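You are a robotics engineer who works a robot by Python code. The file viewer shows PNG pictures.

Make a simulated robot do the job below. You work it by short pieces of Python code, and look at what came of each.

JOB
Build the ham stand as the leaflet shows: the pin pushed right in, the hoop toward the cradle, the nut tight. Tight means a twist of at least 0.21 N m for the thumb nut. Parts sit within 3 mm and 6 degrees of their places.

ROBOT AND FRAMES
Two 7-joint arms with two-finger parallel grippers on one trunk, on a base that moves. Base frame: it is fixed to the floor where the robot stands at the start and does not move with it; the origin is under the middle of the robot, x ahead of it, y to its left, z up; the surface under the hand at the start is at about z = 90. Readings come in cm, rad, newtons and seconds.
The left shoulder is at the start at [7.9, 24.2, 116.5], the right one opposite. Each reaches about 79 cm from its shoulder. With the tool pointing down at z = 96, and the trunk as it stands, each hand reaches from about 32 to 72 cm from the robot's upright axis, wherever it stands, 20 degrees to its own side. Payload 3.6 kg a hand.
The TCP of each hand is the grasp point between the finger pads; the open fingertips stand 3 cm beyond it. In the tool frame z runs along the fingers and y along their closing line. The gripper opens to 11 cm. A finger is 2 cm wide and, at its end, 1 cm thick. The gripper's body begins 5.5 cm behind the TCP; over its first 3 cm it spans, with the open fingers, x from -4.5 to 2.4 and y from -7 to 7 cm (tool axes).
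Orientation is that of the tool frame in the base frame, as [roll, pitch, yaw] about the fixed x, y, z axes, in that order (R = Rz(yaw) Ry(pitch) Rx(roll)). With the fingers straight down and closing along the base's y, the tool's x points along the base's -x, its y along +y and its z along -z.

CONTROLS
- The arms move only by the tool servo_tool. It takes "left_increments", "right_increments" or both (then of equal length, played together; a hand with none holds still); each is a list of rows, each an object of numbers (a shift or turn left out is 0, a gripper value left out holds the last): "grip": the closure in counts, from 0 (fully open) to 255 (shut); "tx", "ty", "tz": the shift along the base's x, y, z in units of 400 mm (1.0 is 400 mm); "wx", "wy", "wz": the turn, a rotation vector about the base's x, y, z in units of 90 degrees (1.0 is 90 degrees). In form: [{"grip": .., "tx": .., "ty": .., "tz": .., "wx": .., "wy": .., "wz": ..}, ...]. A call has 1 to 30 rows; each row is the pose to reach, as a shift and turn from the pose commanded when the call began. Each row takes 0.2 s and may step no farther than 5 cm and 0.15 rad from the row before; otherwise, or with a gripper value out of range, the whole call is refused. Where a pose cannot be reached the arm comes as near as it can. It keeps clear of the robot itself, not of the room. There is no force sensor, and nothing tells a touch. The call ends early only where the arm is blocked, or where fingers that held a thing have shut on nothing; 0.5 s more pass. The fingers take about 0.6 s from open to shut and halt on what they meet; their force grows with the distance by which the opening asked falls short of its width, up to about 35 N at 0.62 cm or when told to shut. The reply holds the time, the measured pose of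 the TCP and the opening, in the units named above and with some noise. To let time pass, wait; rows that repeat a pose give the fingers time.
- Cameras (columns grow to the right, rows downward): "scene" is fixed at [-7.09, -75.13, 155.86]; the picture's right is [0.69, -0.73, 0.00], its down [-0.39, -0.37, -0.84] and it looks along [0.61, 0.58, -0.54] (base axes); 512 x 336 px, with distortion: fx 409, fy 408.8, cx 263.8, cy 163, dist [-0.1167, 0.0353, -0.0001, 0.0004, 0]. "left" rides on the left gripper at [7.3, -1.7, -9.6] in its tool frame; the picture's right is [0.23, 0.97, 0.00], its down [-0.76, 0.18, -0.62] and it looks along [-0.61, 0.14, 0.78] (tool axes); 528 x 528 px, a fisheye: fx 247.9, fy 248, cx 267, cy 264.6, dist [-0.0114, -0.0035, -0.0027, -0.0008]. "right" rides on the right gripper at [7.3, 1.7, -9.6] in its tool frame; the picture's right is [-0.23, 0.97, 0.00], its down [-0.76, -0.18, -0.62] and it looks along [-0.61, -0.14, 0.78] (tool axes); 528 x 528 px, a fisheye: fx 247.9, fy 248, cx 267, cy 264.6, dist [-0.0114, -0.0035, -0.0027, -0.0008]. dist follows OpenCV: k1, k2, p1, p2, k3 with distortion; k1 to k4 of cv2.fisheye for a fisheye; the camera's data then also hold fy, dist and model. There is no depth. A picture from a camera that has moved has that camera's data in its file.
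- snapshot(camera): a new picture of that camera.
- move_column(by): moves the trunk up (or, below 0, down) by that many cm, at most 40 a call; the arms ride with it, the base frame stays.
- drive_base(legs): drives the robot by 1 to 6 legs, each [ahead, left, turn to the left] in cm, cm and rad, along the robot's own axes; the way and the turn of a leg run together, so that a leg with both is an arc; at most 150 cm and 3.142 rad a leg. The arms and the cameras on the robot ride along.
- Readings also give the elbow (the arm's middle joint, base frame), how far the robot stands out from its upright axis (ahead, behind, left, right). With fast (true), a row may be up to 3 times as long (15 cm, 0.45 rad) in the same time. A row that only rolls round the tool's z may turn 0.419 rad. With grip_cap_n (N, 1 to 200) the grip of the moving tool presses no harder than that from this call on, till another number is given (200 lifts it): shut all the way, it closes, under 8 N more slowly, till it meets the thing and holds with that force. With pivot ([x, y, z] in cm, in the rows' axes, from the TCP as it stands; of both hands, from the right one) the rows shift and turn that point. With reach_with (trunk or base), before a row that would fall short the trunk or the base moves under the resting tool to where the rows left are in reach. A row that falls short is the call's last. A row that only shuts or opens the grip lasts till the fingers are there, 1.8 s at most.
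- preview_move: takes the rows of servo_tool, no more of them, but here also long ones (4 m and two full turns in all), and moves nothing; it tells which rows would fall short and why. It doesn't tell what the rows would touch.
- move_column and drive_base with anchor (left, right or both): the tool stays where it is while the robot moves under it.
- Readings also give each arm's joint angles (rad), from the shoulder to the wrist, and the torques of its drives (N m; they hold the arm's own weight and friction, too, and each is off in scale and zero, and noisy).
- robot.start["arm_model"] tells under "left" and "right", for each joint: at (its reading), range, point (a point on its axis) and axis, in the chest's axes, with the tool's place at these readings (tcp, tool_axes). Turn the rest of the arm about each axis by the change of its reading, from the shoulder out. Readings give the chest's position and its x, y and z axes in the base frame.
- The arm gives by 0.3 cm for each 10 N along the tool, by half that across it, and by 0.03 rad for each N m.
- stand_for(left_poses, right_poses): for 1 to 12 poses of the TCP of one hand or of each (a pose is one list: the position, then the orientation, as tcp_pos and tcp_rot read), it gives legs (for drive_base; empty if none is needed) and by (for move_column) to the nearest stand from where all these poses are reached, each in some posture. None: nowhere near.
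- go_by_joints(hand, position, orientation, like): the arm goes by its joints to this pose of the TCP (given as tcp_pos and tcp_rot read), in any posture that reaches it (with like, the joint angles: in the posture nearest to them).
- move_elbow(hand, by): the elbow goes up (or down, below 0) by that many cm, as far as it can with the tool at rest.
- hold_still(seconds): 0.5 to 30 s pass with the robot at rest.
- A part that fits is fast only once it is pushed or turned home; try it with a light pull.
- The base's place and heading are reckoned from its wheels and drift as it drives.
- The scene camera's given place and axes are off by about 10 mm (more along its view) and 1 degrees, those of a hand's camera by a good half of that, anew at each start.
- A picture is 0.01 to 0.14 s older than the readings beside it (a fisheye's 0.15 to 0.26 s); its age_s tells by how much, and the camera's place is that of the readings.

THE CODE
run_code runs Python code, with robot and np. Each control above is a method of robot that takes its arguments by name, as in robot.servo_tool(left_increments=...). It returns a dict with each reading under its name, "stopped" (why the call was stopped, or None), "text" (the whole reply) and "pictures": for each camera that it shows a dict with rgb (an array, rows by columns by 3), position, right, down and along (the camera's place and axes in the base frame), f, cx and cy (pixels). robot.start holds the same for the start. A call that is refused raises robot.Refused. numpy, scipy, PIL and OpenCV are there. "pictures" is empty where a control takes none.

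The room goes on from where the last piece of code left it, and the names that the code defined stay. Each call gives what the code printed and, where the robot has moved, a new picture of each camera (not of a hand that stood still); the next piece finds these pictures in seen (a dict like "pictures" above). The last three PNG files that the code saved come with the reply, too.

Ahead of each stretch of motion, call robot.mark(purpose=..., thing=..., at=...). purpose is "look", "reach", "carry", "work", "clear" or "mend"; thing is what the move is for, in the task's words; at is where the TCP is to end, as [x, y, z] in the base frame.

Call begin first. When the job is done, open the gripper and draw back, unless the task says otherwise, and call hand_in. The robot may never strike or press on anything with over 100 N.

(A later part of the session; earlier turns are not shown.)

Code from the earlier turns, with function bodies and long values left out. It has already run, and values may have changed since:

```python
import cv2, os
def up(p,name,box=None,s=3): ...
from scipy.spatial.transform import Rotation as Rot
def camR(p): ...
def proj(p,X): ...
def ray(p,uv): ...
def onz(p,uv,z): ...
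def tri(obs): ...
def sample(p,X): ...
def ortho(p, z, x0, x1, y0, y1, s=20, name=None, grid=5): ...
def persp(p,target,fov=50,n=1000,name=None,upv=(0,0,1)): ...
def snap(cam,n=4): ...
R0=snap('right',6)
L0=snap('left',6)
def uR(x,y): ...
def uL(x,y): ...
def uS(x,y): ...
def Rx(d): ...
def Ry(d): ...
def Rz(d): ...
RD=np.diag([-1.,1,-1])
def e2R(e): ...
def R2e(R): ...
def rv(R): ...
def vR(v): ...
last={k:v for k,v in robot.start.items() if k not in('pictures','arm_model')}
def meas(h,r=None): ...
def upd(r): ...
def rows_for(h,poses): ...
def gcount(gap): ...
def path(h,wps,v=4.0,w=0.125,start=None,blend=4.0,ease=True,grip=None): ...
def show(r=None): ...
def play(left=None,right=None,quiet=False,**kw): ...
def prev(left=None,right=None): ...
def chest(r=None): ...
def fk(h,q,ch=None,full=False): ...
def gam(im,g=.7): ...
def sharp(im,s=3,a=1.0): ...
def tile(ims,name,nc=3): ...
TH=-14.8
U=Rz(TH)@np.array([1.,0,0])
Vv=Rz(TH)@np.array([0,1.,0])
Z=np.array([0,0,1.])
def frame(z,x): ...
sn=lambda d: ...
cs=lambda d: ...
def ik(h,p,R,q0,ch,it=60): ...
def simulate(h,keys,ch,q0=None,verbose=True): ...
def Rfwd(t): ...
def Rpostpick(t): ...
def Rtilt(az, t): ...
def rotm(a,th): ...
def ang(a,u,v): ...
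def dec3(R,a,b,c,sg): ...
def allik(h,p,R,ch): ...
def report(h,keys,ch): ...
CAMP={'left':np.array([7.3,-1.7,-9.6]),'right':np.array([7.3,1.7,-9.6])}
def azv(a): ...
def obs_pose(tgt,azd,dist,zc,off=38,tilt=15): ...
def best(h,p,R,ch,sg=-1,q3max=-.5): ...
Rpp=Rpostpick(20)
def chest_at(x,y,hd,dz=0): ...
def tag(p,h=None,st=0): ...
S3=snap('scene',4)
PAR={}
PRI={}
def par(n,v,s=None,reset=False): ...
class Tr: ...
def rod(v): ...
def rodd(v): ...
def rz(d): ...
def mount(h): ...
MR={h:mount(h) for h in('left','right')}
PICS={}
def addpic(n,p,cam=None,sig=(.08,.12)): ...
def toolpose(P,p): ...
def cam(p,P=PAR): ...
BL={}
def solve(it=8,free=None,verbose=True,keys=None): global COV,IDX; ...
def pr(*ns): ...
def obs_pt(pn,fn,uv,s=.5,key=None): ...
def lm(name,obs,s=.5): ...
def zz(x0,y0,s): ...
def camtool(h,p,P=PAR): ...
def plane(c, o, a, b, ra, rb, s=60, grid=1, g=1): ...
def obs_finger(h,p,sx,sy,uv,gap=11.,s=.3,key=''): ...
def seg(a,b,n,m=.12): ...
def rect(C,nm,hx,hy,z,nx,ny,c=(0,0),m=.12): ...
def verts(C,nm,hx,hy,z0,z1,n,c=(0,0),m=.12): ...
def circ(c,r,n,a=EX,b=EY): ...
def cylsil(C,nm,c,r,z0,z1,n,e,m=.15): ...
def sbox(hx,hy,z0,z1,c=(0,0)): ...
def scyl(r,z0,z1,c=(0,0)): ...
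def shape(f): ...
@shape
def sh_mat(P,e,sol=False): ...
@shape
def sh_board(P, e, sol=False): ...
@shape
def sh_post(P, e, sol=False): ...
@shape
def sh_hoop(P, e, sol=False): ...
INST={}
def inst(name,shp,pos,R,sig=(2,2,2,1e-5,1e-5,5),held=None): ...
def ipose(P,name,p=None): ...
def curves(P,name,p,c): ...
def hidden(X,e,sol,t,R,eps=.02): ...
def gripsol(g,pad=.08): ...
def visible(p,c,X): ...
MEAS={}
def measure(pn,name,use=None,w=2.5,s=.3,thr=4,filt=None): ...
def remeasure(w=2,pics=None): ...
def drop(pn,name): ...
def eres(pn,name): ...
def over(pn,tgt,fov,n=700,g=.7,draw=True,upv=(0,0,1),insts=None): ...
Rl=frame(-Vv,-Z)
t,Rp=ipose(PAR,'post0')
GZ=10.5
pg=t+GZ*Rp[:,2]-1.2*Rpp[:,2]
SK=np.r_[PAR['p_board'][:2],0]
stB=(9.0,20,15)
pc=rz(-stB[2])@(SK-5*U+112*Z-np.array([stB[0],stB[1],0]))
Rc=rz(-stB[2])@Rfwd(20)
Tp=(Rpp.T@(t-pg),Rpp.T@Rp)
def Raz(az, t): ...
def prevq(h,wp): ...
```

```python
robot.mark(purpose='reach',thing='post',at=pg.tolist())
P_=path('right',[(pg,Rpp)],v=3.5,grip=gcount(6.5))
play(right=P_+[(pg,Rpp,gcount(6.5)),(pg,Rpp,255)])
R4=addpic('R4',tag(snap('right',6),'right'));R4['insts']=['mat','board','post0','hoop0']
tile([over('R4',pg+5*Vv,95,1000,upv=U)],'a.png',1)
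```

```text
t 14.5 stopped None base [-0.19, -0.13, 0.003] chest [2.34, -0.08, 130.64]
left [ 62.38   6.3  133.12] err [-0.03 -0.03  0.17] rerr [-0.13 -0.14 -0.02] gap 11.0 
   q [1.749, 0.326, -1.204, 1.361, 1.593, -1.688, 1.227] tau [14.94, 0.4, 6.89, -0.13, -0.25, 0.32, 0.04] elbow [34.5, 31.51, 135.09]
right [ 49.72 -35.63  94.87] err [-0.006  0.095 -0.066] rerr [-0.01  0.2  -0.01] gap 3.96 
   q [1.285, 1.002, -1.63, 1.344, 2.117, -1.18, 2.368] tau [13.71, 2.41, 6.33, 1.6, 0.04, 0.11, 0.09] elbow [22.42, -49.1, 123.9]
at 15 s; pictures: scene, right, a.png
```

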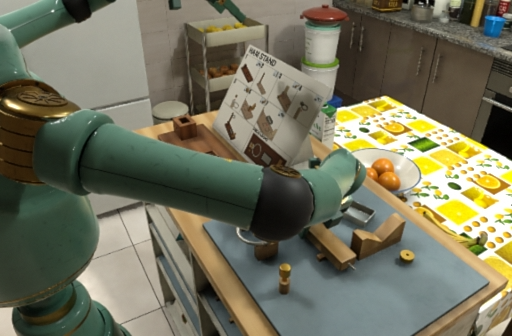

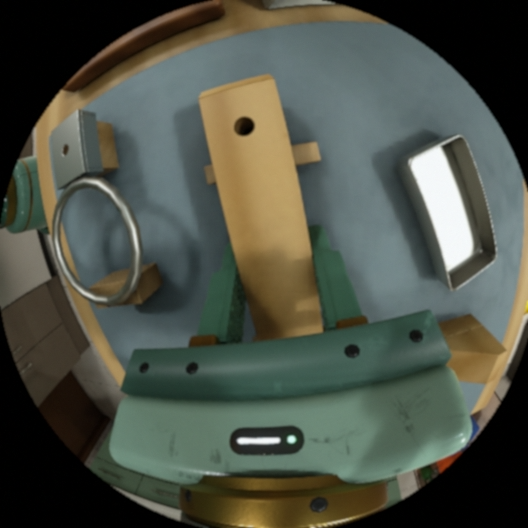

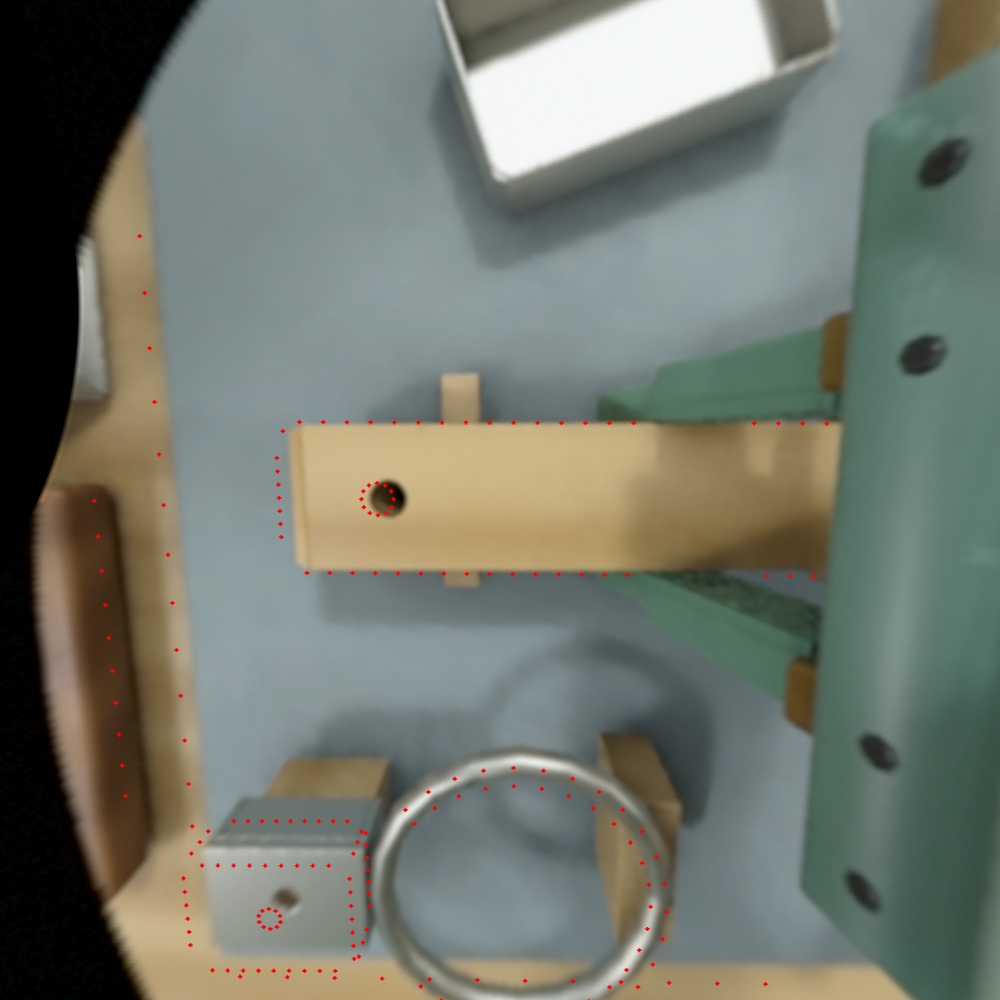

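```python
def vuv(pn,x,y):
    p=PICS[pn];V=p['V'];c=p.get('Vc') or cam(p);return proj(c,V['position']+10*ray(V,(x,y)))
_over=over
def over(pn,*a,**k):
    PICS[pn]['Vc']=cam(PICS[pn]);return _over(pn,*a,**k)
uvh=vuv('R4',286,901);uvp=vuv('R4',388,499)
lm('hoophole',dict(R4=uvh),.3);lm('posthole',dict(R4=uvp),.6)
for k in[k for k in MEAS if k[1]=='mat']: drop(*k)
solve(10)
measure('R4','hoop0','t|r|h',w=3);measure('R4','post0','v|b|h',w=3,s=.5);solve(8);remeasure(1.5);solve(8)
pr(*[n for n in PAR if n[:2] in('m_','d_','p_','k_','n_','x_')])
for k in MEAS: eres(*k)
print({k[0]+k[2]:f(PAR).round(1).tolist() for k,f in BL.items() if k[1]!='edge' and np.abs(f(PAR)).max()>1.5})
tile([over('R4',pg+5*Vv-2*U,105,1200,upv=U)],'a.png',1)
```

```text
its 10 step 0.0056
its 8 step 0.0091
its 4 step 0.003
m_left [-0.313 -0.204  0.417  0.39  -0.11   0.238] +- [0.054 0.048 0.071 0.223 0.218 0.085]
k_left [ 0.    -0.175  0.466] +- [0.002 0.65  0.565]
m_right [ 1.371 -0.248 -0.203 -0.286  0.124 -0.182] +- [0.045 0.033 0.066 0.157 0.169 0.08 ]
k_right [0.004 0.804 0.268] +- [0.001 0.567 0.519]
m_scene [ 0.371  0.449  0.879 -0.231 -0.613 -0.952] +- [0.199 0.206 0.303 0.151 0.15  0.116]
k_scene [0.002 0.144 0.027] +- [0.003 0.688 0.693]
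n_R0 [-0.069  0.015  0.016 -0.018  0.071  0.06 ] +- [0.057 0.05  0.053 0.085 0.098 0.073]
n_L0 [-0.01  -0.005  0.048 -0.03   0.028  0.089] +- [0.066 0.067 0.069 0.111 0.117 0.097]
n_R2 [-0.045 -0.027 -0.073 -0.062  0.063  0.004] +- [0.064 0.057 0.063 0.083 0.095 0.072]
n_R3 [ 0.109 -0.127 -0.178 -0.324 -0.148  0.075] +- [0.056 0.049 0.048 0.1   0.103 0.074]
n_L1 [0. 0. 0. 0. 0. 0.] +- 
n_L2 [0. 0. 0. 0. 0. 0.] +- 
x_hoophole [ 41.29  -21.658  95.477] +- [0.054 0.056 0.091]
x_posthole [ 51.844 -27.863  94.938] +- [0.055 0.055 0.106]
x_nut [ 57.96  -54.583  92.878] +- [0.087 0.087 0.136]
x_mat1 [ 34.982 -14.442  90.75 ] +- [0.085 0.098 0.148]
x_mat2 [ 23.274 -58.952  91.857] +- [0.148 0.635 1.788]
x_mat3 [ 64.416 -70.374  91.365] +- [0.303 0.163 0.315]
x_mat4 [ 77.174 -25.641  90.762] +- [0.499 0.244 0.505]
x_b1 [ 39.723 -12.387  92.057] +- [0.085 0.101 0.145]
x_b2 [ 54.832 -16.259  91.965] +- [0.127 0.199 0.248]
x_b3 [49.867 26.341 92.723] +- [0.64  1.356 0.922]
x_b4 [65.516 23.767 91.79 ] +- [0.434 0.461 0.43 ]
x_dowel1 [44.574 -8.864 94.076] +- [0.083 0.098 0.131]
x_dowel2 [ 52.21  -10.883  94.054] +- [0.089 0.103 0.135]
x_pintop [ 34.06  -41.33   97.697] +- [0.081 0.073 0.153]
x_studtip [ 46.142 -49.056  93.63 ] +- [0.096 0.094 0.18 ]
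x_sock [57.    21.496 96.968] +- [0.314 0.365 0.336]
d_mat [43.163 46.253] +- 
d_board [15.704 37.35   4.096  1.8  ] +- [0.044 0.123 0.078 1.   ]
d_sock [5.341 6.813 4.953 2.519 3.867] +- [0.034 0.064 0.035 0.04  0.059]
d_shole [2.5  0.45] +- [0.5 0.2]
d_post [ 2.499  3.976 22.818  2.719  0.451] +- [0.041 0.015 0.05  0.021 0.01 ]
d_stud [0.25 2.  ] +- [0.1 0.5]
d_cham [0.202 0.3   0.145 0.15 ] +- [0.026 0.    0.029 0.   ]
d_cap [3.372 4.638 1.5   0.316] +- [0.02  0.02  0.5   0.013]
d_ring [ 6.941 -0.278  4.118  0.212] +- [0.021 0.024 0.012 0.007]
p_mat [ 49.998 -42.39   91.265   0.      0.     -0.367] +- 
p_board [56.975 21.604 92.079  0.     0.    -0.523] +- [0.115 0.16  0.104 0.    0.    0.109]
p_post0 [ 52.555 -25.253  93.684   0.      0.     -0.261] +- [0.053 0.055 0.095 0.    0.    0.104]
p_hoop0 [ 41.235 -21.669  95.536   0.      0.      0.287] +- [0.05  0.051 0.087 0.    0.    0.145]
n_R4 [ 0.013  0.146  0.19   0.137  0.084 -0.254] +- [0.052 0.047 0.056 0.106 0.108 0.08 ]
S board tx-:0.03(23) tx+:0.37(23) ty-:-0.01(12) ty+:-0.07(6) stx-:-0.09(7) stx+:-0.09(7) sty-:-0.17(8) sty+:0.41(6) sbx-:-0.14(8) sby-:0.14(8) sv--:0.49(2) sv-+:-0.14(7) sv+-:0.24(8) sox-:0.02(6) sox+:-0.01(6) soy-:0.09(6) soy+:-0.17(6)
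S post0 v--:-0.04(36) v-+:-0.09(36) v+-:-0.02(33) bx-:-0.24(7) by-:0.37(4) tx-:0.00(7) tx+:0.09(5) ty+:0.02(2) h-:-0.08(12)
S hoop0 tx-:0.23(9) tx+:0.06(8) ty-:-0.08(2) ty+:-0.00(7) hole:-0.10(8) ro:0.00(15) ri:0.17(22)
R0 board tx-:-0.13(10) tx+:0.01(21) ty-:-0.16(12) ty+:0.23(1) sby-:-0.05(5) sv+-:0.18(3)
R0 post0 v--:-0.17(26) v-+:0.11(24) v+-:-0.09(22) bx-:0.29(4) by-:0.35(4) tx-:-0.44(7) tx+:0.55(5) ty-:0.20(5) ty+:-0.49(4)
R0 hoop0 tx-:0.12(9) tx+:0.18(9) ty-:-0.15(7) ty+:0.01(7) hole:0.08(10) ro:0.18(21) ri:-0.16(22)
L0 board tx-:0.29(19) tx+:0.00(8) ty-:0.03(1) ty+:0.12(1) stx-:0.28(3) stx+:-0.12(7) sty-:-0.14(8) sty+:-0.11(4) sbx-:-0.13(3) sby-:0.16(8) sv+-:-0.03(8) sox-:0.01(5) sox+:-0.21(6) soy-:-0.12(6) soy+:0.13(6)
L0 post0 v--:-0.07(36) v-+:0.14(35) v+-:-0.05(32) bx-:0.08(3) bx+:0.02(3) by-:0.59(2) tx-:-0.06(7) h-:-0.21(12)
L0 hoop0 tx-:-0.01(9) tx+:0.04(9) ty-:0.21(7) ty+:0.07(7) hole:-0.01(10) ro:0.12(25) ri:-0.07(25)
R2 board tx-:-0.29(16) tx+:0.05(23) ty-:-0.22(12) ty+:-0.02(7) stx-:0.81(3) stx+:0.06(8) sty-:-0.19(8) sty+:0.42(2) sbx-:-0.36(6) sby-:0.01(8) sv--:0.67(5) sv-+:-0.04(8) sv+-:0.13(5) sox-:-0.30(6) sox+:0.09(6) soy-:0.69(6) soy+:-0.13(6)
R2 post0 v--:-0.15(36) v-+:0.10(32) v+-:0.18(29) bx-:-0.03(7) by-:0.43(2) tx-:-0.33(7) tx+:0.12(6) ty-:0.28(5) ty+:-0.70(5) h-:-0.21(12)
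R2 hoop0 tx-:0.05(9) tx+:0.06(9) ty-:0.06(7) ty+:0.27(7) hole:-0.11(10) ro:0.36(15) ri:-0.13(22)
R3 board tx-:-0.07(1) tx+:-0.10(4) ty-:0.59(10)
R3 post0 v--:-0.14(36) v-+:0.30(36) v++:-0.23(36) bx-:0.03(7) by+:0.94(1) tx-:-0.09(7) h-:-0.16(12)
R3 hoop0 tx-:-0.06(9) tx+:0.05(9) ty-:-0.06(7) ty+:0.14(7) hole:0.03(10) ro:-0.06(19) ri:0.25(20)
R4 hoop0 tx-:0.15(9) ty-:0.08(7) ty+:-0.35(7) hole:0.08(1) ro:-0.10(8) ri:-0.15(14)
R4 post0 v--:0.04(18) v-+:-0.20(18) bx-:0.09(7) h-:0.46(8)
{'L0hoophole': [1.5, 1.8], 'Shoophole': [-0.4, 1.6], 'R3hoophole': [2.0, -0.8], 'Smat1': [-1.5, -0.2], 'R0b2': [-3.6, -1.0], 'R2b2': [-1.9, 2.4]}
at 15 s; pictures: a.png
```

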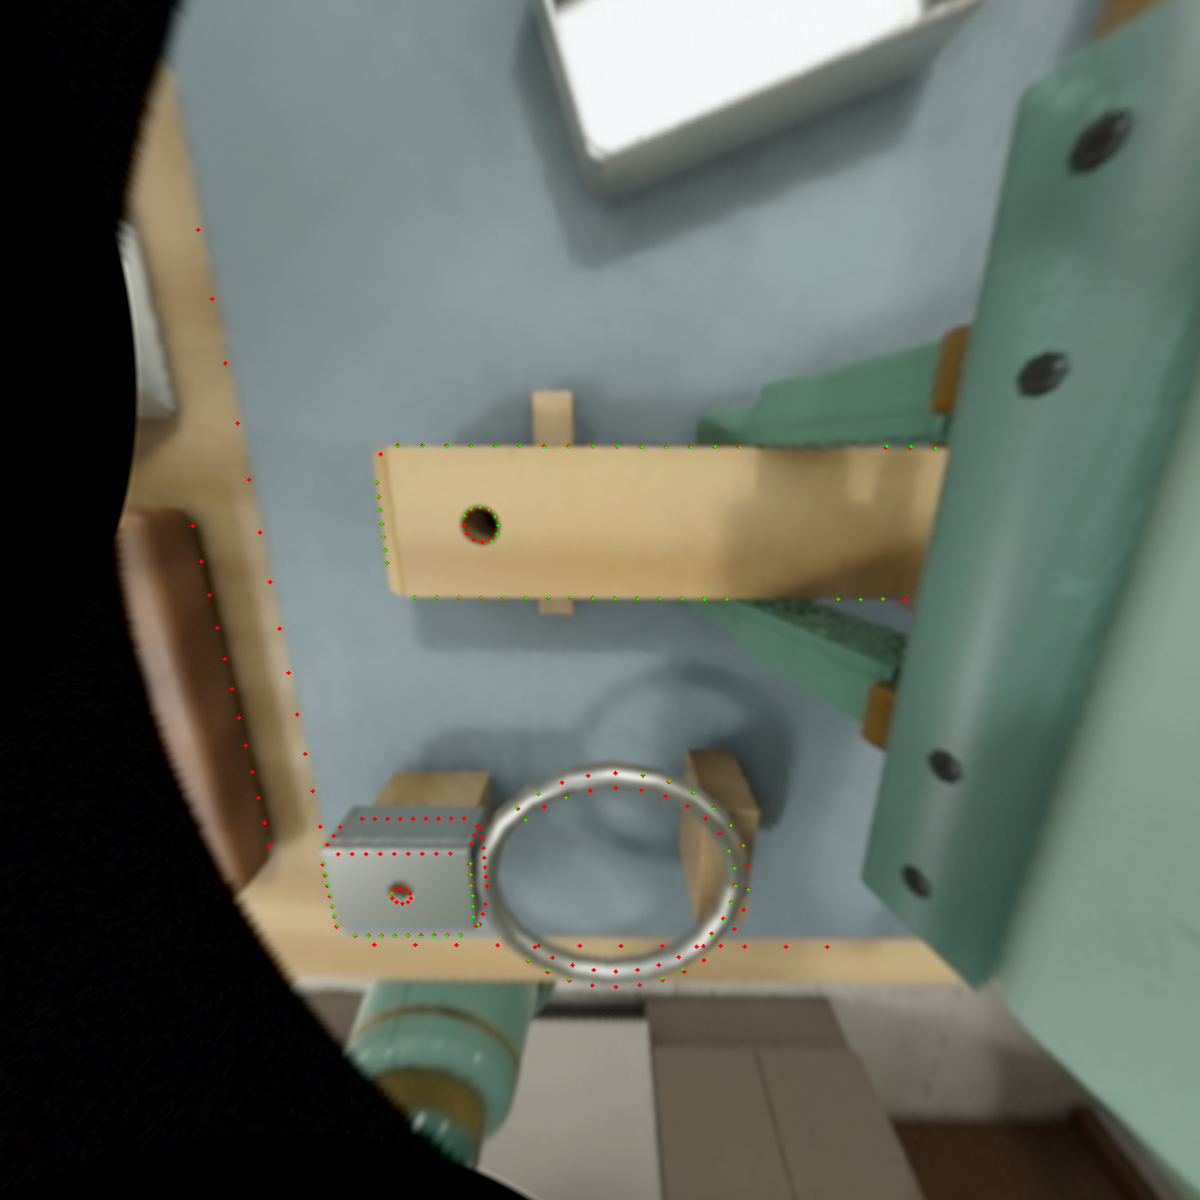

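```python
def cmp(n):
    p=PICS[n];f_=fk(p['cam'],p['q'],p['ch']);print(n,'cam-read',p['tc'][0]-p['tool'][0],np.degrees(rv(p['tc'][1]@p['tool'][1].T)).round(2),'cam-cmd',p['tc'][0]-p['cmd'][0],np.degrees(rv(p['tc'][1]@p['cmd'][1].T)).round(2),'cam-fk',p['tc'][0]-f_[0],p['age_s'])
cmp('R3');cmp('R4')
for n in PRI:
    if n[:2]=='n_': PRI[n][1][:]=[.2]*3+[.35]*3
PAR['d_cap'][2]=1.9;PAR['d_ring'][3]=.3
for n in('S','R0','L0','R2','R3','R4'): measure(n,'hoop0','t|h',w=2.5)
solve(10);remeasure(2);solve(8);remeasure(1.5);solve(8)
pr(*[n for n in PAR if n[:2] in('m_','d_','p_','k_','n_')],'x_mat1','x_mat3','x_mat4')
for k in MEAS:
    if k[0] in('R3','R4'):eres(*k)
print({k[0]+k[2]:f(PAR).round(1).tolist() for k,f in BL.items() if k[1]!='edge' and np.abs(f(PAR)).max()>1.5})
tile([over('R4',pg+5*Vv-2*U,105,1200,upv=U)],'a.png',1)
```

```text
R3 cam-read [-0.146  0.177  0.079] [-0.1  -0.1  -0.11] cam-cmd [-0.02   0.078  0.024] [-0.05  0.09 -0.01] cam-fk [-0.066  0.23   0.048] 0.219
R4 cam-read [ 0.067 -0.09  -0.1  ] [-0.06 -0.1   0.09] cam-cmd [ 0.06   0.004 -0.165] [-0.07  0.1   0.08] cam-fk [-0.005  0.099 -0.119] 0.214
its 10 step 0.0376
its 6 step 0.0016
its 4 step 0.0018
m_left [-0.301 -0.153  0.43   0.334 -0.291  0.253] +- [0.077 0.085 0.081 0.33  0.32  0.109]
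k_left [ 0.001 -0.146  0.551] +- [0.002 0.661 0.566]
m_right [ 1.338 -0.205 -0.144 -0.22  -0.078 -0.27 ] +- [0.059 0.061 0.077 0.231 0.241 0.097]
k_right [ 0.002  0.598 -0.343] +- [0.002 0.596 0.572]
m_scene [ 0.228  0.396  0.713 -0.303 -0.499 -0.992] +- [0.27  0.25  0.396 0.167 0.193 0.154]
k_scene [ 0.001  0.107 -0.006] +- [0.003 0.69  0.694]
n_R0 [-0.114  0.031  0.046 -0.077  0.107  0.022] +- [0.12  0.109 0.105 0.189 0.22  0.162]
n_L0 [ 0.027  0.03   0.023 -0.018  0.187  0.136] +- [0.139 0.148 0.136 0.263 0.295 0.206]
n_R2 [-0.092  0.003 -0.117 -0.063  0.031 -0.008] +- [0.135 0.117 0.129 0.19  0.219 0.161]
n_R3 [ 0.134 -0.085 -0.183 -0.667 -0.346  0.07 ] +- [0.12  0.104 0.1   0.224 0.232 0.157]
n_L1 [0. 0. 0. 0. 0. 0.] +- 
n_L2 [0. 0. 0. 0. 0. 0.] +- 
d_mat [43.163 46.253] +- 
d_board [15.715 37.351  4.084  1.8  ] +- [0.07  0.184 0.08  1.   ]
d_sock [5.345 6.792 4.962 2.52  3.858] +- [0.039 0.069 0.039 0.041 0.061]
d_shole [2.5  0.45] +- [0.5 0.2]
d_post [ 2.506  4.006 22.853  2.716  0.474] +- [0.042 0.022 0.094 0.024 0.009]
d_stud [0.25 2.  ] +- [0.1 0.5]
d_cham [0.214 0.3   0.156 0.15 ] +- [0.03  0.    0.029 0.   ]
d_cap [3.373 4.671 1.5   0.322] +- [0.022 0.025 0.5   0.011]
d_ring [ 6.9 -0.3  4.1  0.3] +- [0.5 0.5 0.5 0.5]
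p_mat [ 49.998 -42.39   91.265   0.      0.     -0.367] +- 
p_board [57.019 21.567 91.938  0.     0.    -0.54 ] +- [0.207 0.266 0.178 0.    0.    0.175]
p_post0 [ 52.567 -25.311  93.587   0.      0.     -0.166] +- [0.118 0.109 0.168 0.    0.    0.168]
p_hoop0 [ 41.265 -21.709  95.41    0.      0.     -0.719] +- [0.105 0.106 0.159 0.    0.    0.364]
n_R4 [ 0.038  0.032  0.257  0.123  0.221 -0.192] +- [0.117 0.102 0.125 0.257 0.263 0.165]
x_mat1 [ 34.996 -14.484  90.604] +- [0.132 0.145 0.21 ]
x_mat3 [ 64.488 -70.594  91.326] +- [0.345 0.246 0.353]
x_mat4 [ 77.282 -25.706  90.632] +- [0.557 0.28  0.545]
R3 board tx-:-0.16(1) tx+:-0.05(4) ty-:0.55(12)
R3 post0 v--:-0.01(36) v-+:0.18(36) v++:-0.27(36) bx-:0.11(7) tx-:-0.11(7) h-:-0.37(12)
R3 hoop0 tx-:-0.05(9) tx+:0.10(9) ty-:-0.05(7) ty+:-0.10(7) hole:0.07(10)
R4 hoop0 tx+:-0.07(9) ty-:-0.01(6) ty+:0.12(7) hole:-0.06(10)
R4 post0 v--:-0.01(19) v-+:-0.04(18) bx-:0.01(7) h-:0.35(11)
{'R0b2': [-3.7, -0.9], 'R2b2': [-1.9, 2.4]}
at 15 s; pictures: a.png
```

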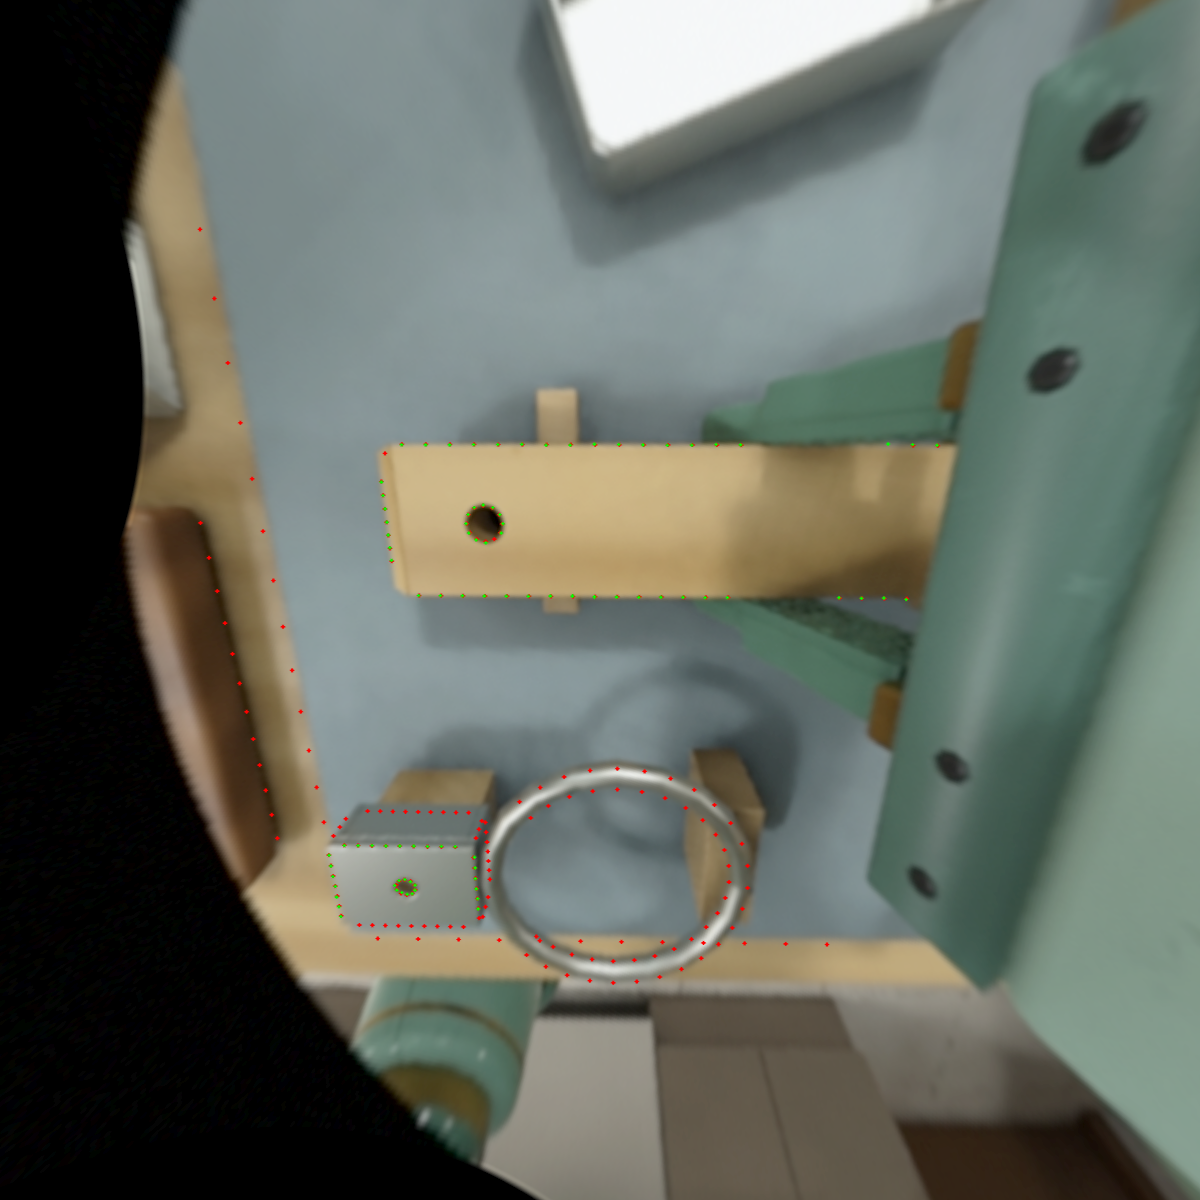

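```python
def retool(p,usecmd=True):
    h=p['cam'];Rt=Rot.from_matrix(camR(p)).as_matrix()@MR[h].T;c=[(p['position']-Rt@CAMP[h],Rt)]
    if 'tool' in p:
        c.append(p['tool'])
        if usecmd and 'cmd' in p: c.append(p['cmd'])
    p['tc']=(np.mean([x[0] for x in c],0),Rot.from_matrix([x[1] for x in c]).mean().as_matrix())
R0['tool']=meas('right',robot.start);L0['tool']=meas('left',robot.start)
for n,p in PICS.items():
    if p['cam']!='scene': retool(p);PRI['n_'+n][1][:]=[.11]*3+[.28]*3
ST=0
def take(n,h,insts,usecmd=True,k=6,**kw):
    p=addpic(n,tag(snap(h,k),h,ST),sig=(.11,.28));retool(p,usecmd);p['insts']=list(insts);p.update(kw);return p
solve(8);pr('m_right','p_post0','p_board','n_R3','n_R4','d_post')
a,Q=toolpose(PAR,R4);t,Rp=ipose(PAR,'post0');Tp=(Q.T@(t-a),Q.T@Rp);print(Tp)
P_=path('right',[(pg+9*Z,Rpp),([46,-28,111],Raz(-15,40)),(pc,Rc)],blend=6);print(len(P_),prevq('right',P_[:30]))
print('lowest foot',min((p+R@Tp[0])[2] for p,R,_ in P_[3:]))
```

```text
its 8 step 0.003
m_right [ 1.358 -0.204 -0.17  -0.245 -0.056 -0.256] +- [0.055 0.053 0.073 0.207 0.217 0.093]
p_post0 [ 52.573 -25.316  93.578   0.      0.     -0.203] +- [0.073 0.071 0.114 0.    0.    0.136]
p_board [57.058 21.59  91.929  0.     0.    -0.576] +- [0.153 0.19  0.125 0.    0.    0.143]
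n_R3 [ 0.073 -0.035 -0.139 -0.65  -0.339 -0.017] +- [0.075 0.066 0.063 0.189 0.196 0.129]
n_R4 [ 0.074 -0.009  0.14   0.18   0.227 -0.18 ] +- [0.072 0.064 0.077 0.217 0.223 0.137]
d_post [ 2.509  4.008 22.876  2.719  0.476] +- [0.041 0.018 0.063 0.022 0.009]
(array([ 9.605, -0.011,  5.02 ]), array([[-0.343,  0.001, -0.939],
       [ 0.006,  1.   , -0.001],
       [ 0.939, -0.006, -0.343]]))
24 every row is in reach
lowest foot 99.8573042685164
at 15 s; pictures: scene
```

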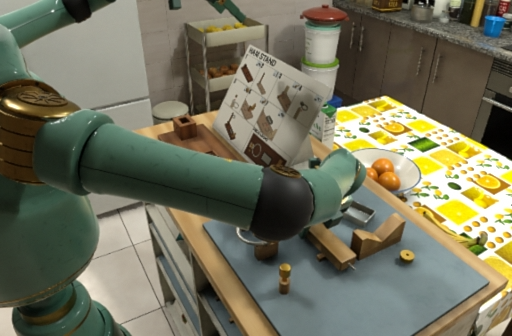

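```python
robot.mark(purpose='carry',thing='post',at=[56,21.8,103])
r=play(right=P_)
R5=take('R5','right',['board'])
par('p_postH',np.r_[Tp[0],0,0,0],[.15,.05,.15,.4,1.5,.4],True);INST['postH']=dict(shape='post',R=frame([-cs(20),0,-sn(20)],[-sn(20),0,cs(20)]),held='tool')
R5['insts'].append('postH')
tile([over('R5',[50,-5,100],100,1000)],'a.png',1)
```

```text
STOPPED t: 17.3
left_tcp_pos: [62.36, 6.29, 133.13]
left_tcp_rot: [-3.133, 0.77, 2.866]
left_finger_gap: 11.0
left_joint angles: [1.749, 0.326, -1.204, 1.361, 1.593, -1.688, 1.227]
left_joint torques: [14.93, 0.28, 6.94, -0.04, -0.23, 0.3, 0.06]
left_elbow: [34.5, 31.51, 135.09]
right_tcp_pos: [49.5, -35.12, 104.31]
right_tcp_rot: [3.071, -0.273, 1.433]
right_finger_gap: 0.01
right_joint angles: [0.733, 0.81, -0.426, 1.567, 1.911, -2.135, 2.812]
right_joint torques: [13.59, 4.83, 6.05, 4.47, 0.27, 0.2, 0.04]
right_elbow: [20.0, -45.99, 114.79]
right joints allow a turn about the tool's z of: [0.175, -6.109]
trunk travel left (down, up): [-42.0, 34.3]
robot x, y, heading: [-0.19, -0.13, 0.003]
stands out: [66.9, 29.9, 39.1, 53.4]
chest position: [2.33, -0.09, 130.65]
chest axes: [[0.9981, 0.0, -0.0619], [0.0, 1.0, 0.0], [0.0619, 0.0, 0.9981]]
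stopped in row 5 (right hand): the held thing left the tool; the commanded pose is now the measured one
t 17.3 stopped stopped in row 5 (right hand): the held thing left the tool; the commanded pose is now the measured one base [-0.19, -0.13, 0.003] chest [2.33, -0.09, 130.65]
left [ 62.36   6.29 133.13] err [-0.05 -0.04  0.18] rerr [-0.13 -0.14 -0.02] gap 11.0 
   q [1.749, 0.326, -1.204, 1.361, 1.593, -1.688, 1.227] tau [14.93, 0.28, 6.94, -0.04, -0.23, 0.3, 0.06] elbow [34.5, 31.51, 135.09]
right [ 49.5  -35.12 104.31] err [0. 0. 0.] rerr [0. 0. 0.] gap 0.01 
   q [0.733, 0.81, -0.426, 1.567, 1.911, -2.135, 2.812] tau [13.59, 4.83, 6.05, 4.47, 0.27, 0.2, 0.04] elbow [20.0, -45.99, 114.79]
at 17 s; pictures: scene, right, a.png
```

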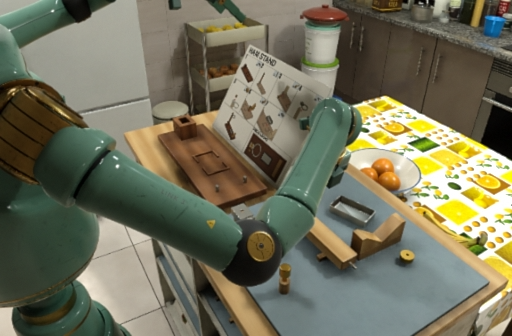

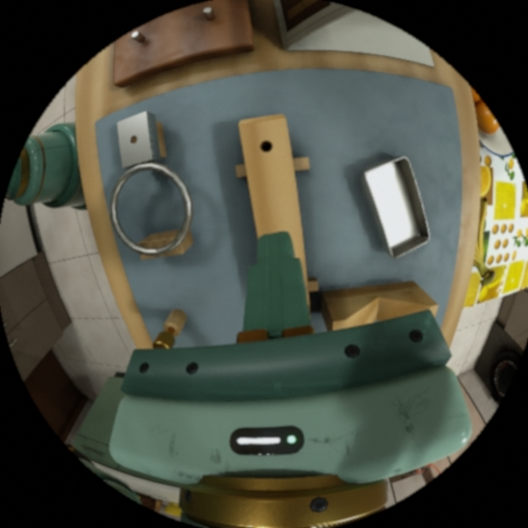

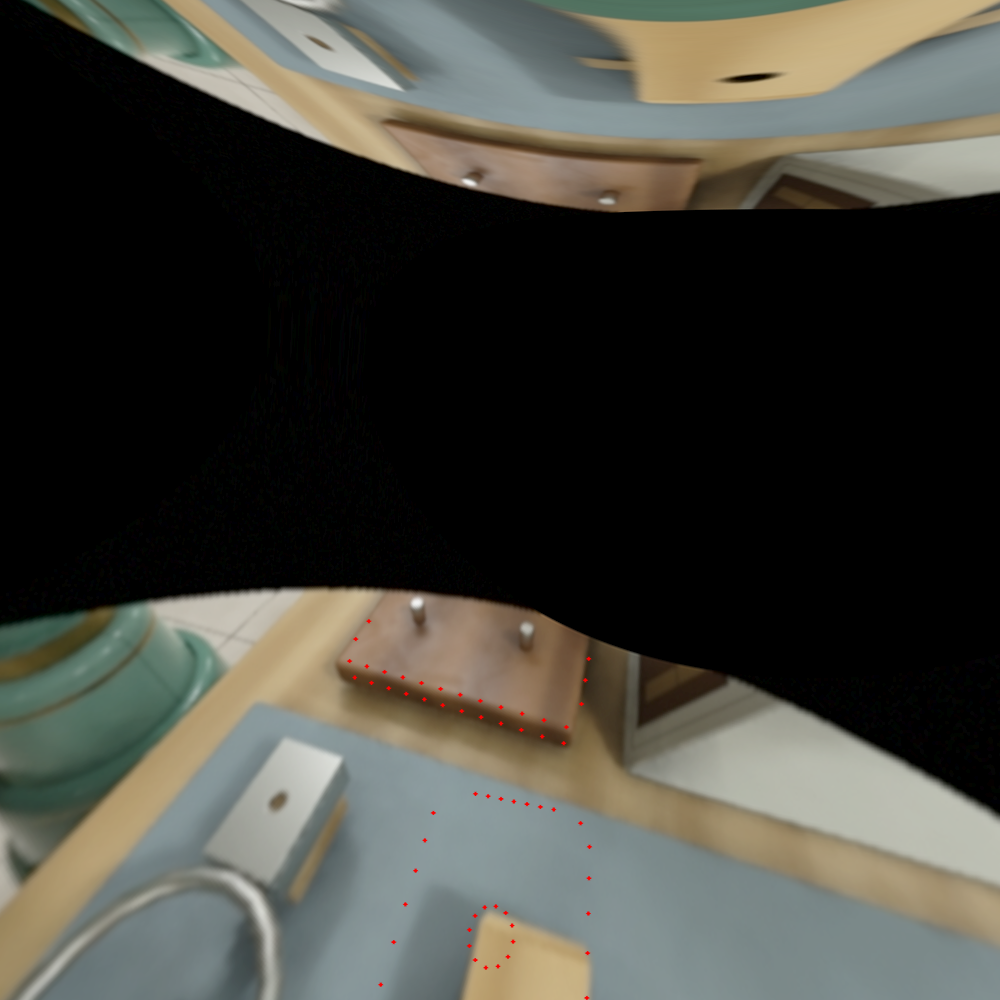

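```python
S5=snap('scene',6)
R5['insts']=['mat','board','hoop0','post1'];retool(R5,False)
inst('post1','post',PAR['p_post0'][:3],Rl,sig=(1,1,.3,1,1,5))
a=over('R5',[48,-29,93],95,1100,upv=U)
tile([a],'a.png',1)
tile([cv2.resize(s['rgb'][170:320,220:440],None,fx=3,fy=3,interpolation=cv2.INTER_CUBIC) for s in(S3,S5)]+[cv2.resize(np.clip(128+2*(S5['rgb'].astype(int)-S3['rgb']),0,255).astype(np.uint8)[170:320,220:440],None,fx=3,fy=3,interpolation=cv2.INTER_CUBIC)],'b.png',2)
qa=np.array(R4['q']);qb=np.array(last['right_joint angles'])
q,mg,d,E=allik('right',P_[0][0],P_[0][1],chest());qc=q[np.argmin(np.abs(q-qb).sum(1))];print(qc)
for s in np.linspace(0,1,6):
    p_,R_=fk('right',qa+s*(qc-qa));print(p_-pg,np.degrees(rv(R_@Rpp.T)))
print(rows_for('right',P_[:1]))
```

```text
[ 0.655  0.778 -0.463  1.39   1.802 -1.876  2.634]
[ 0.055 -0.107 -0.035] [-0.116  0.139 -0.008]
[0.624 2.406 0.815] [0.73  0.044 3.545]
[0.996 3.752 1.595] [ 1.205 -0.308  5.409]
[1.131 3.82  2.151] [ 1.274 -0.651  5.452]
[0.885 2.559 2.321] [ 0.89  -0.663  3.632]
[ 0.011 -0.     1.963] [-0. -0.  0.]
[{'tx': 0.0056573704708021925, 'ty': -0.015112669256183865, 'tz': -0.18552820844602885, 'wx': 0.05590062748264661, 'wy': 0.032446492960680334, 'wz': -0.06289764224930704}]
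at 17 s; pictures: a.png, b.png
```

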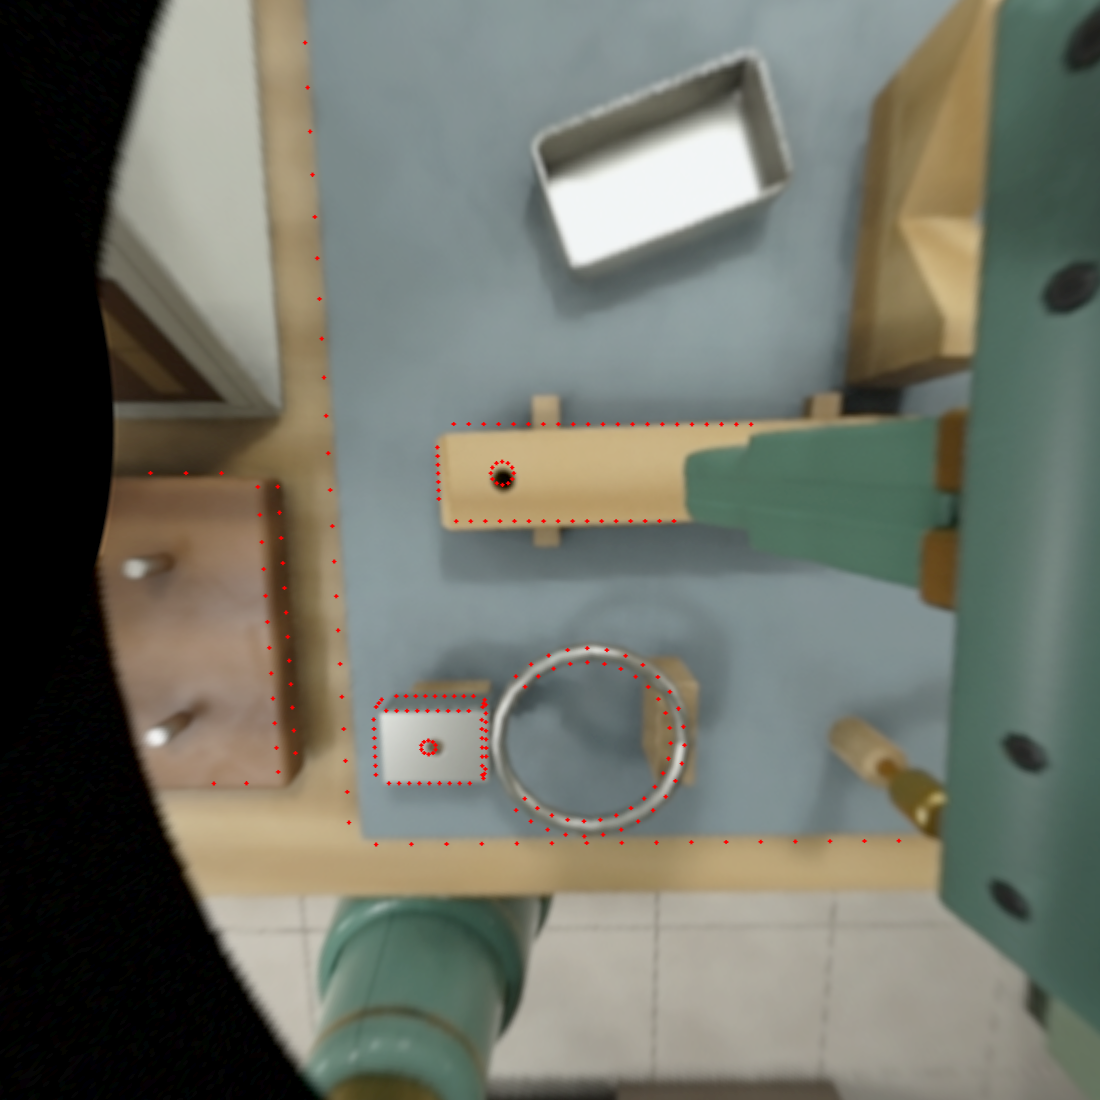

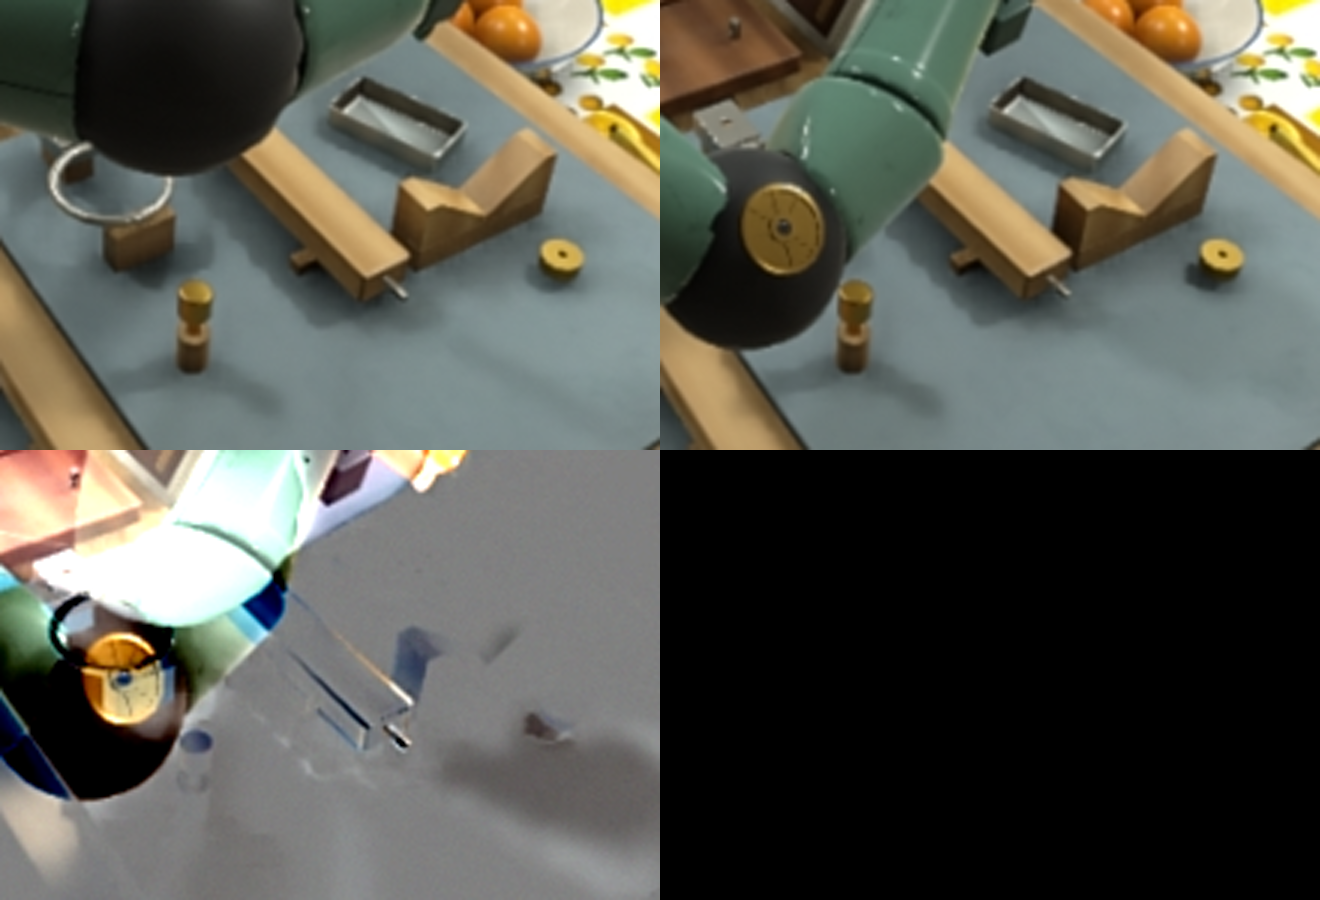

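```python
lm('hoophole',dict(R5=vuv('R5',432,747)),.3);lm('mat1',dict(R5=vuv('R5',362,837)),.6);lm('dowel1',dict(R5=vuv('R5',156,737)),.6);lm('dowel2',dict(R5=vuv('R5',134,568)),.6)
def ipt(name,fn): 
    def f(P,p):
        t,R=ipose(P,name,p);return t+R@np.array(fn(P),float)
    return f
obs_pt('R5',ipt('post1',lambda P:[-P['d_post'][0]/2,0,P['d_post'][3]]),vuv('R5',503,479),.5,'ph')
PAR['p_post1'][5]=2
solve(8)
addpic('S5',S5);S5['insts']=['post1']
measure('R5','hoop0','t|h',w=2);measure('R5','post1','v|b|h',w=3);measure('S5','post1','v|t',w=2.5,filt=lambda X,l:X[:,2]>13)
solve(8);remeasure(1.5);solve(8)
pr('m_right','p_post0','p_post1','p_hoop0','p_board','n_R3','n_R4','n_R5','d_post','x_mat1');eres('R5','post1');eres('S5','post1')
t,Rp=ipose(PAR,'post1');yaw=np.degrees(np.arctan2(Rp[1,1],Rp[0,1]));print(yaw)
Rpp=Raz(yaw-90,110);GZ=11.0;pg=t+GZ*Rp[:,2]-.55*Rpp[:,2];print(pg,'lowest tip',pg[2]-3*cs(20)-sn(20))
print(prevq('right',[(pg+6*Z,Rpp),(pg,Rpp)]))
```

```text
its 4 step 0.0029
its 8 step 0.0058
its 4 step 0.0023
m_right [ 1.356 -0.173 -0.163 -0.282 -0.163 -0.239] +- [0.052 0.051 0.072 0.201 0.211 0.092]
p_post0 [ 52.575 -25.336  93.569   0.      0.     -0.214] +- [0.064 0.065 0.103 0.    0.    0.133]
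p_post1 [ 52.267 -25.153  93.552   0.257   0.026   1.581] +- [0.069 0.072 0.132 0.343 0.685 0.22 ]
p_hoop0 [ 41.248 -21.729  95.396   0.      0.     -0.711] +- [0.06  0.061 0.096 0.    0.    0.301]
p_board [57.022 21.601 91.909  0.     0.    -0.54 ] +- [0.145 0.18  0.113 0.    0.    0.139]
n_R3 [ 0.065 -0.06  -0.153 -0.671 -0.426  0.078] +- [0.07  0.062 0.059 0.176 0.187 0.121]
n_R4 [ 0.068 -0.044  0.152  0.128  0.131 -0.105] +- [0.064 0.058 0.071 0.209 0.218 0.133]
n_R5 [ 0.034  0.094  0.03   0.127  0.269 -0.496] +- [0.07  0.063 0.074 0.211 0.229 0.174]
d_post [ 2.508  4.016 22.88   2.712  0.455] +- [0.036 0.016 0.06  0.02  0.008]
x_mat1 [ 34.955 -14.505  90.621] +- [0.09  0.1   0.145]
R5 post1 v--:-0.14(16) v-+:0.06(21) bx-:0.07(7) h-:-0.09(12)
S5 post1 v--:-0.02(16) v-+:-0.14(16) v+-:0.01(15) tx-:0.01(7) tx+:-0.03(4) ty+:0.27(3)
-13.218575956009783
[ 49.708 -36.044  94.022] lowest tip 90.86089808370262
every row is in reach
at 17 s; pictures: scene
```

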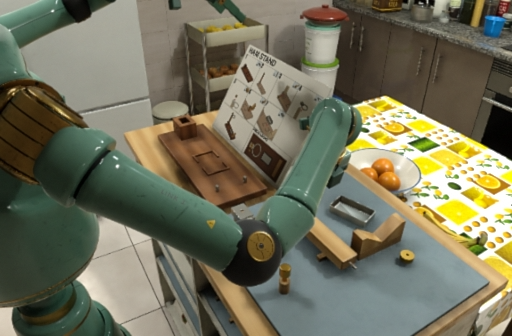

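```python
pg=t+GZ*Rp[:,2]-.75*Rpp[:,2]
robot.mark(purpose='mend',thing='post',at=pg.tolist())
P_=path('right',[(pg+5*Z,Rpp),(pg,Rpp)],v=2.0,grip=gcount(6.5))
play(right=P_+[(pg,Rpp,gcount(6.5)),(pg,Rpp,255),(pg,Rpp,255)])
R6=take('R6','right',['mat','board','post1','hoop0'])
tile([over('R6',pg+3*Vv,80,1000,upv=U)],'a.png',1)
```

```text
t 19.8 stopped None base [-0.19, -0.13, 0.003] chest [2.31, 0.01, 130.71]
left [ 62.31   6.31 133.15] err [-0.1  -0.02  0.2 ] rerr [-0.13 -0.14 -0.02] gap 11.0 
   q [1.747, 0.326, -1.204, 1.361, 1.593, -1.686, 1.227] tau [15.04, 0.09, 6.95, -0.19, -0.23, 0.3, 0.03] elbow [34.5, 31.51, 135.09]
right [ 49.62 -36.22  94.28] err [-0.073 -0.109  0.07 ] rerr [-0.09 -0.12 -0.28] gap 3.95 
   q [0.597, 0.688, -0.34, 1.321, 1.71, -1.922, 2.541] tau [12.25, 5.38, 4.19, 4.51, 0.01, 0.06, 0.08] elbow [19.08, -43.26, 110.63]
at 20 s; pictures: scene, right, a.png
```

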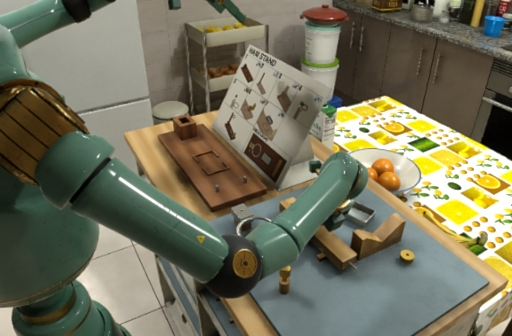

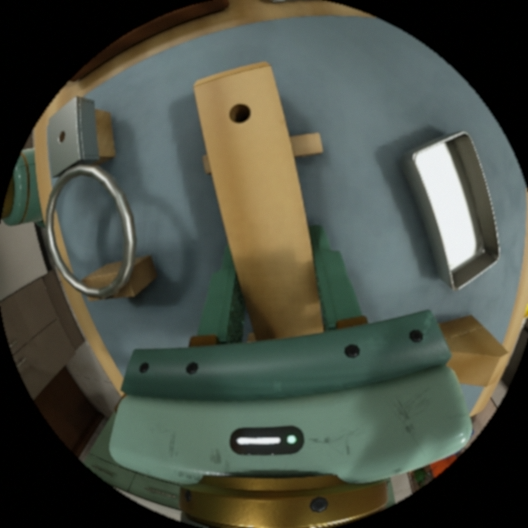

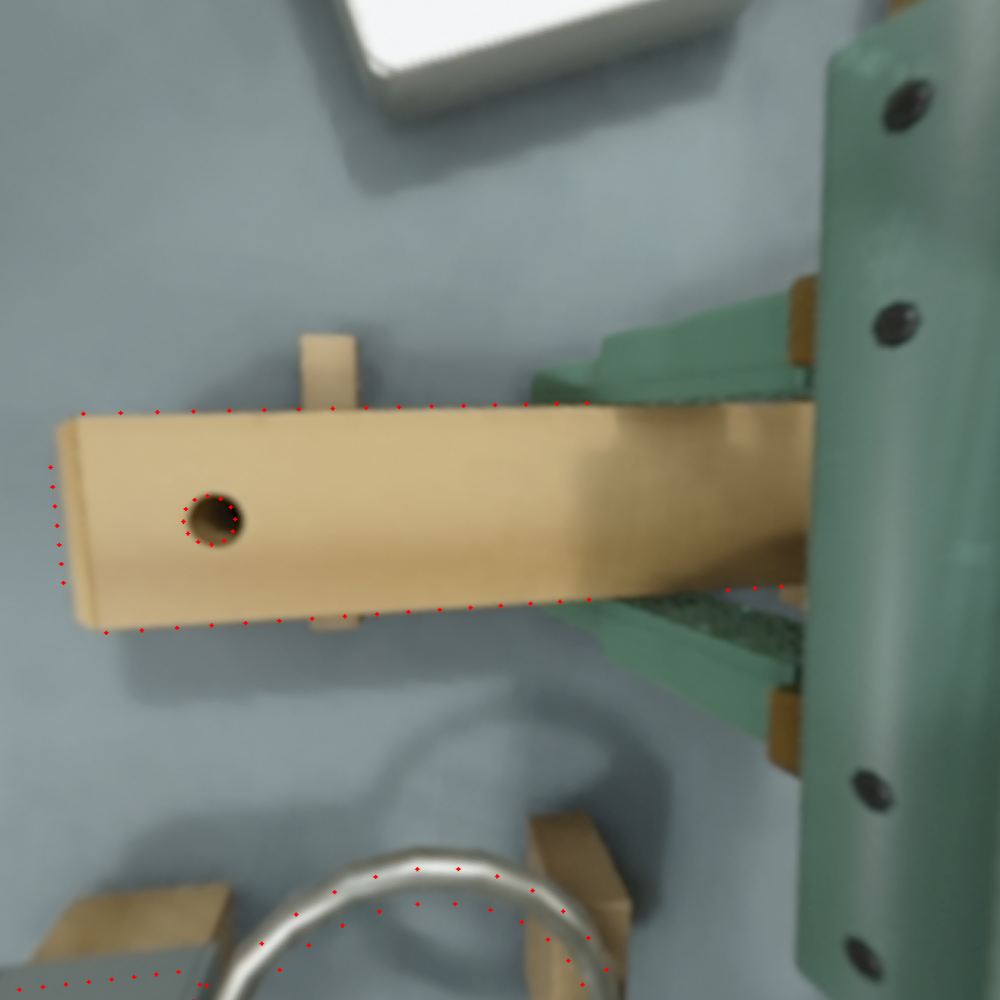

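```python
robot.mark(purpose='carry',thing='post',at=[56,21.8,103])
play(right=[(pg+d*Z,Rpp,255) for d in(.4,1.2,2.3,3.4,4)])
R7=take('R7','right',['mat','board','hoop0'])
```

```text
t 21.2 stopped None base [-0.19, -0.13, 0.003] chest [2.19, -0.13, 130.68]
left [ 62.39   6.26 133.12] err [-0.02 -0.07  0.17] rerr [-0.13 -0.14 -0.02] gap 11.0 
   q [1.747, 0.326, -1.204, 1.361, 1.593, -1.686, 1.227] tau [14.78, 0.09, 7.16, -0.1, -0.22, 0.32, 0.04] elbow [34.5, 31.51, 135.09]
right [ 49.79 -36.15  98.27] err [ 0.097 -0.039  0.06 ] rerr [-0.02 -0.08 -0.04] gap 3.95 
   q [0.644, 0.744, -0.368, 1.4, 1.817, -2.002, 2.658] tau [14.77, 6.33, 5.76, 5.57, 0.46, 0.15, 0.09] elbow [19.78, -44.38, 112.42]
at 21 s; pictures: scene, right
```

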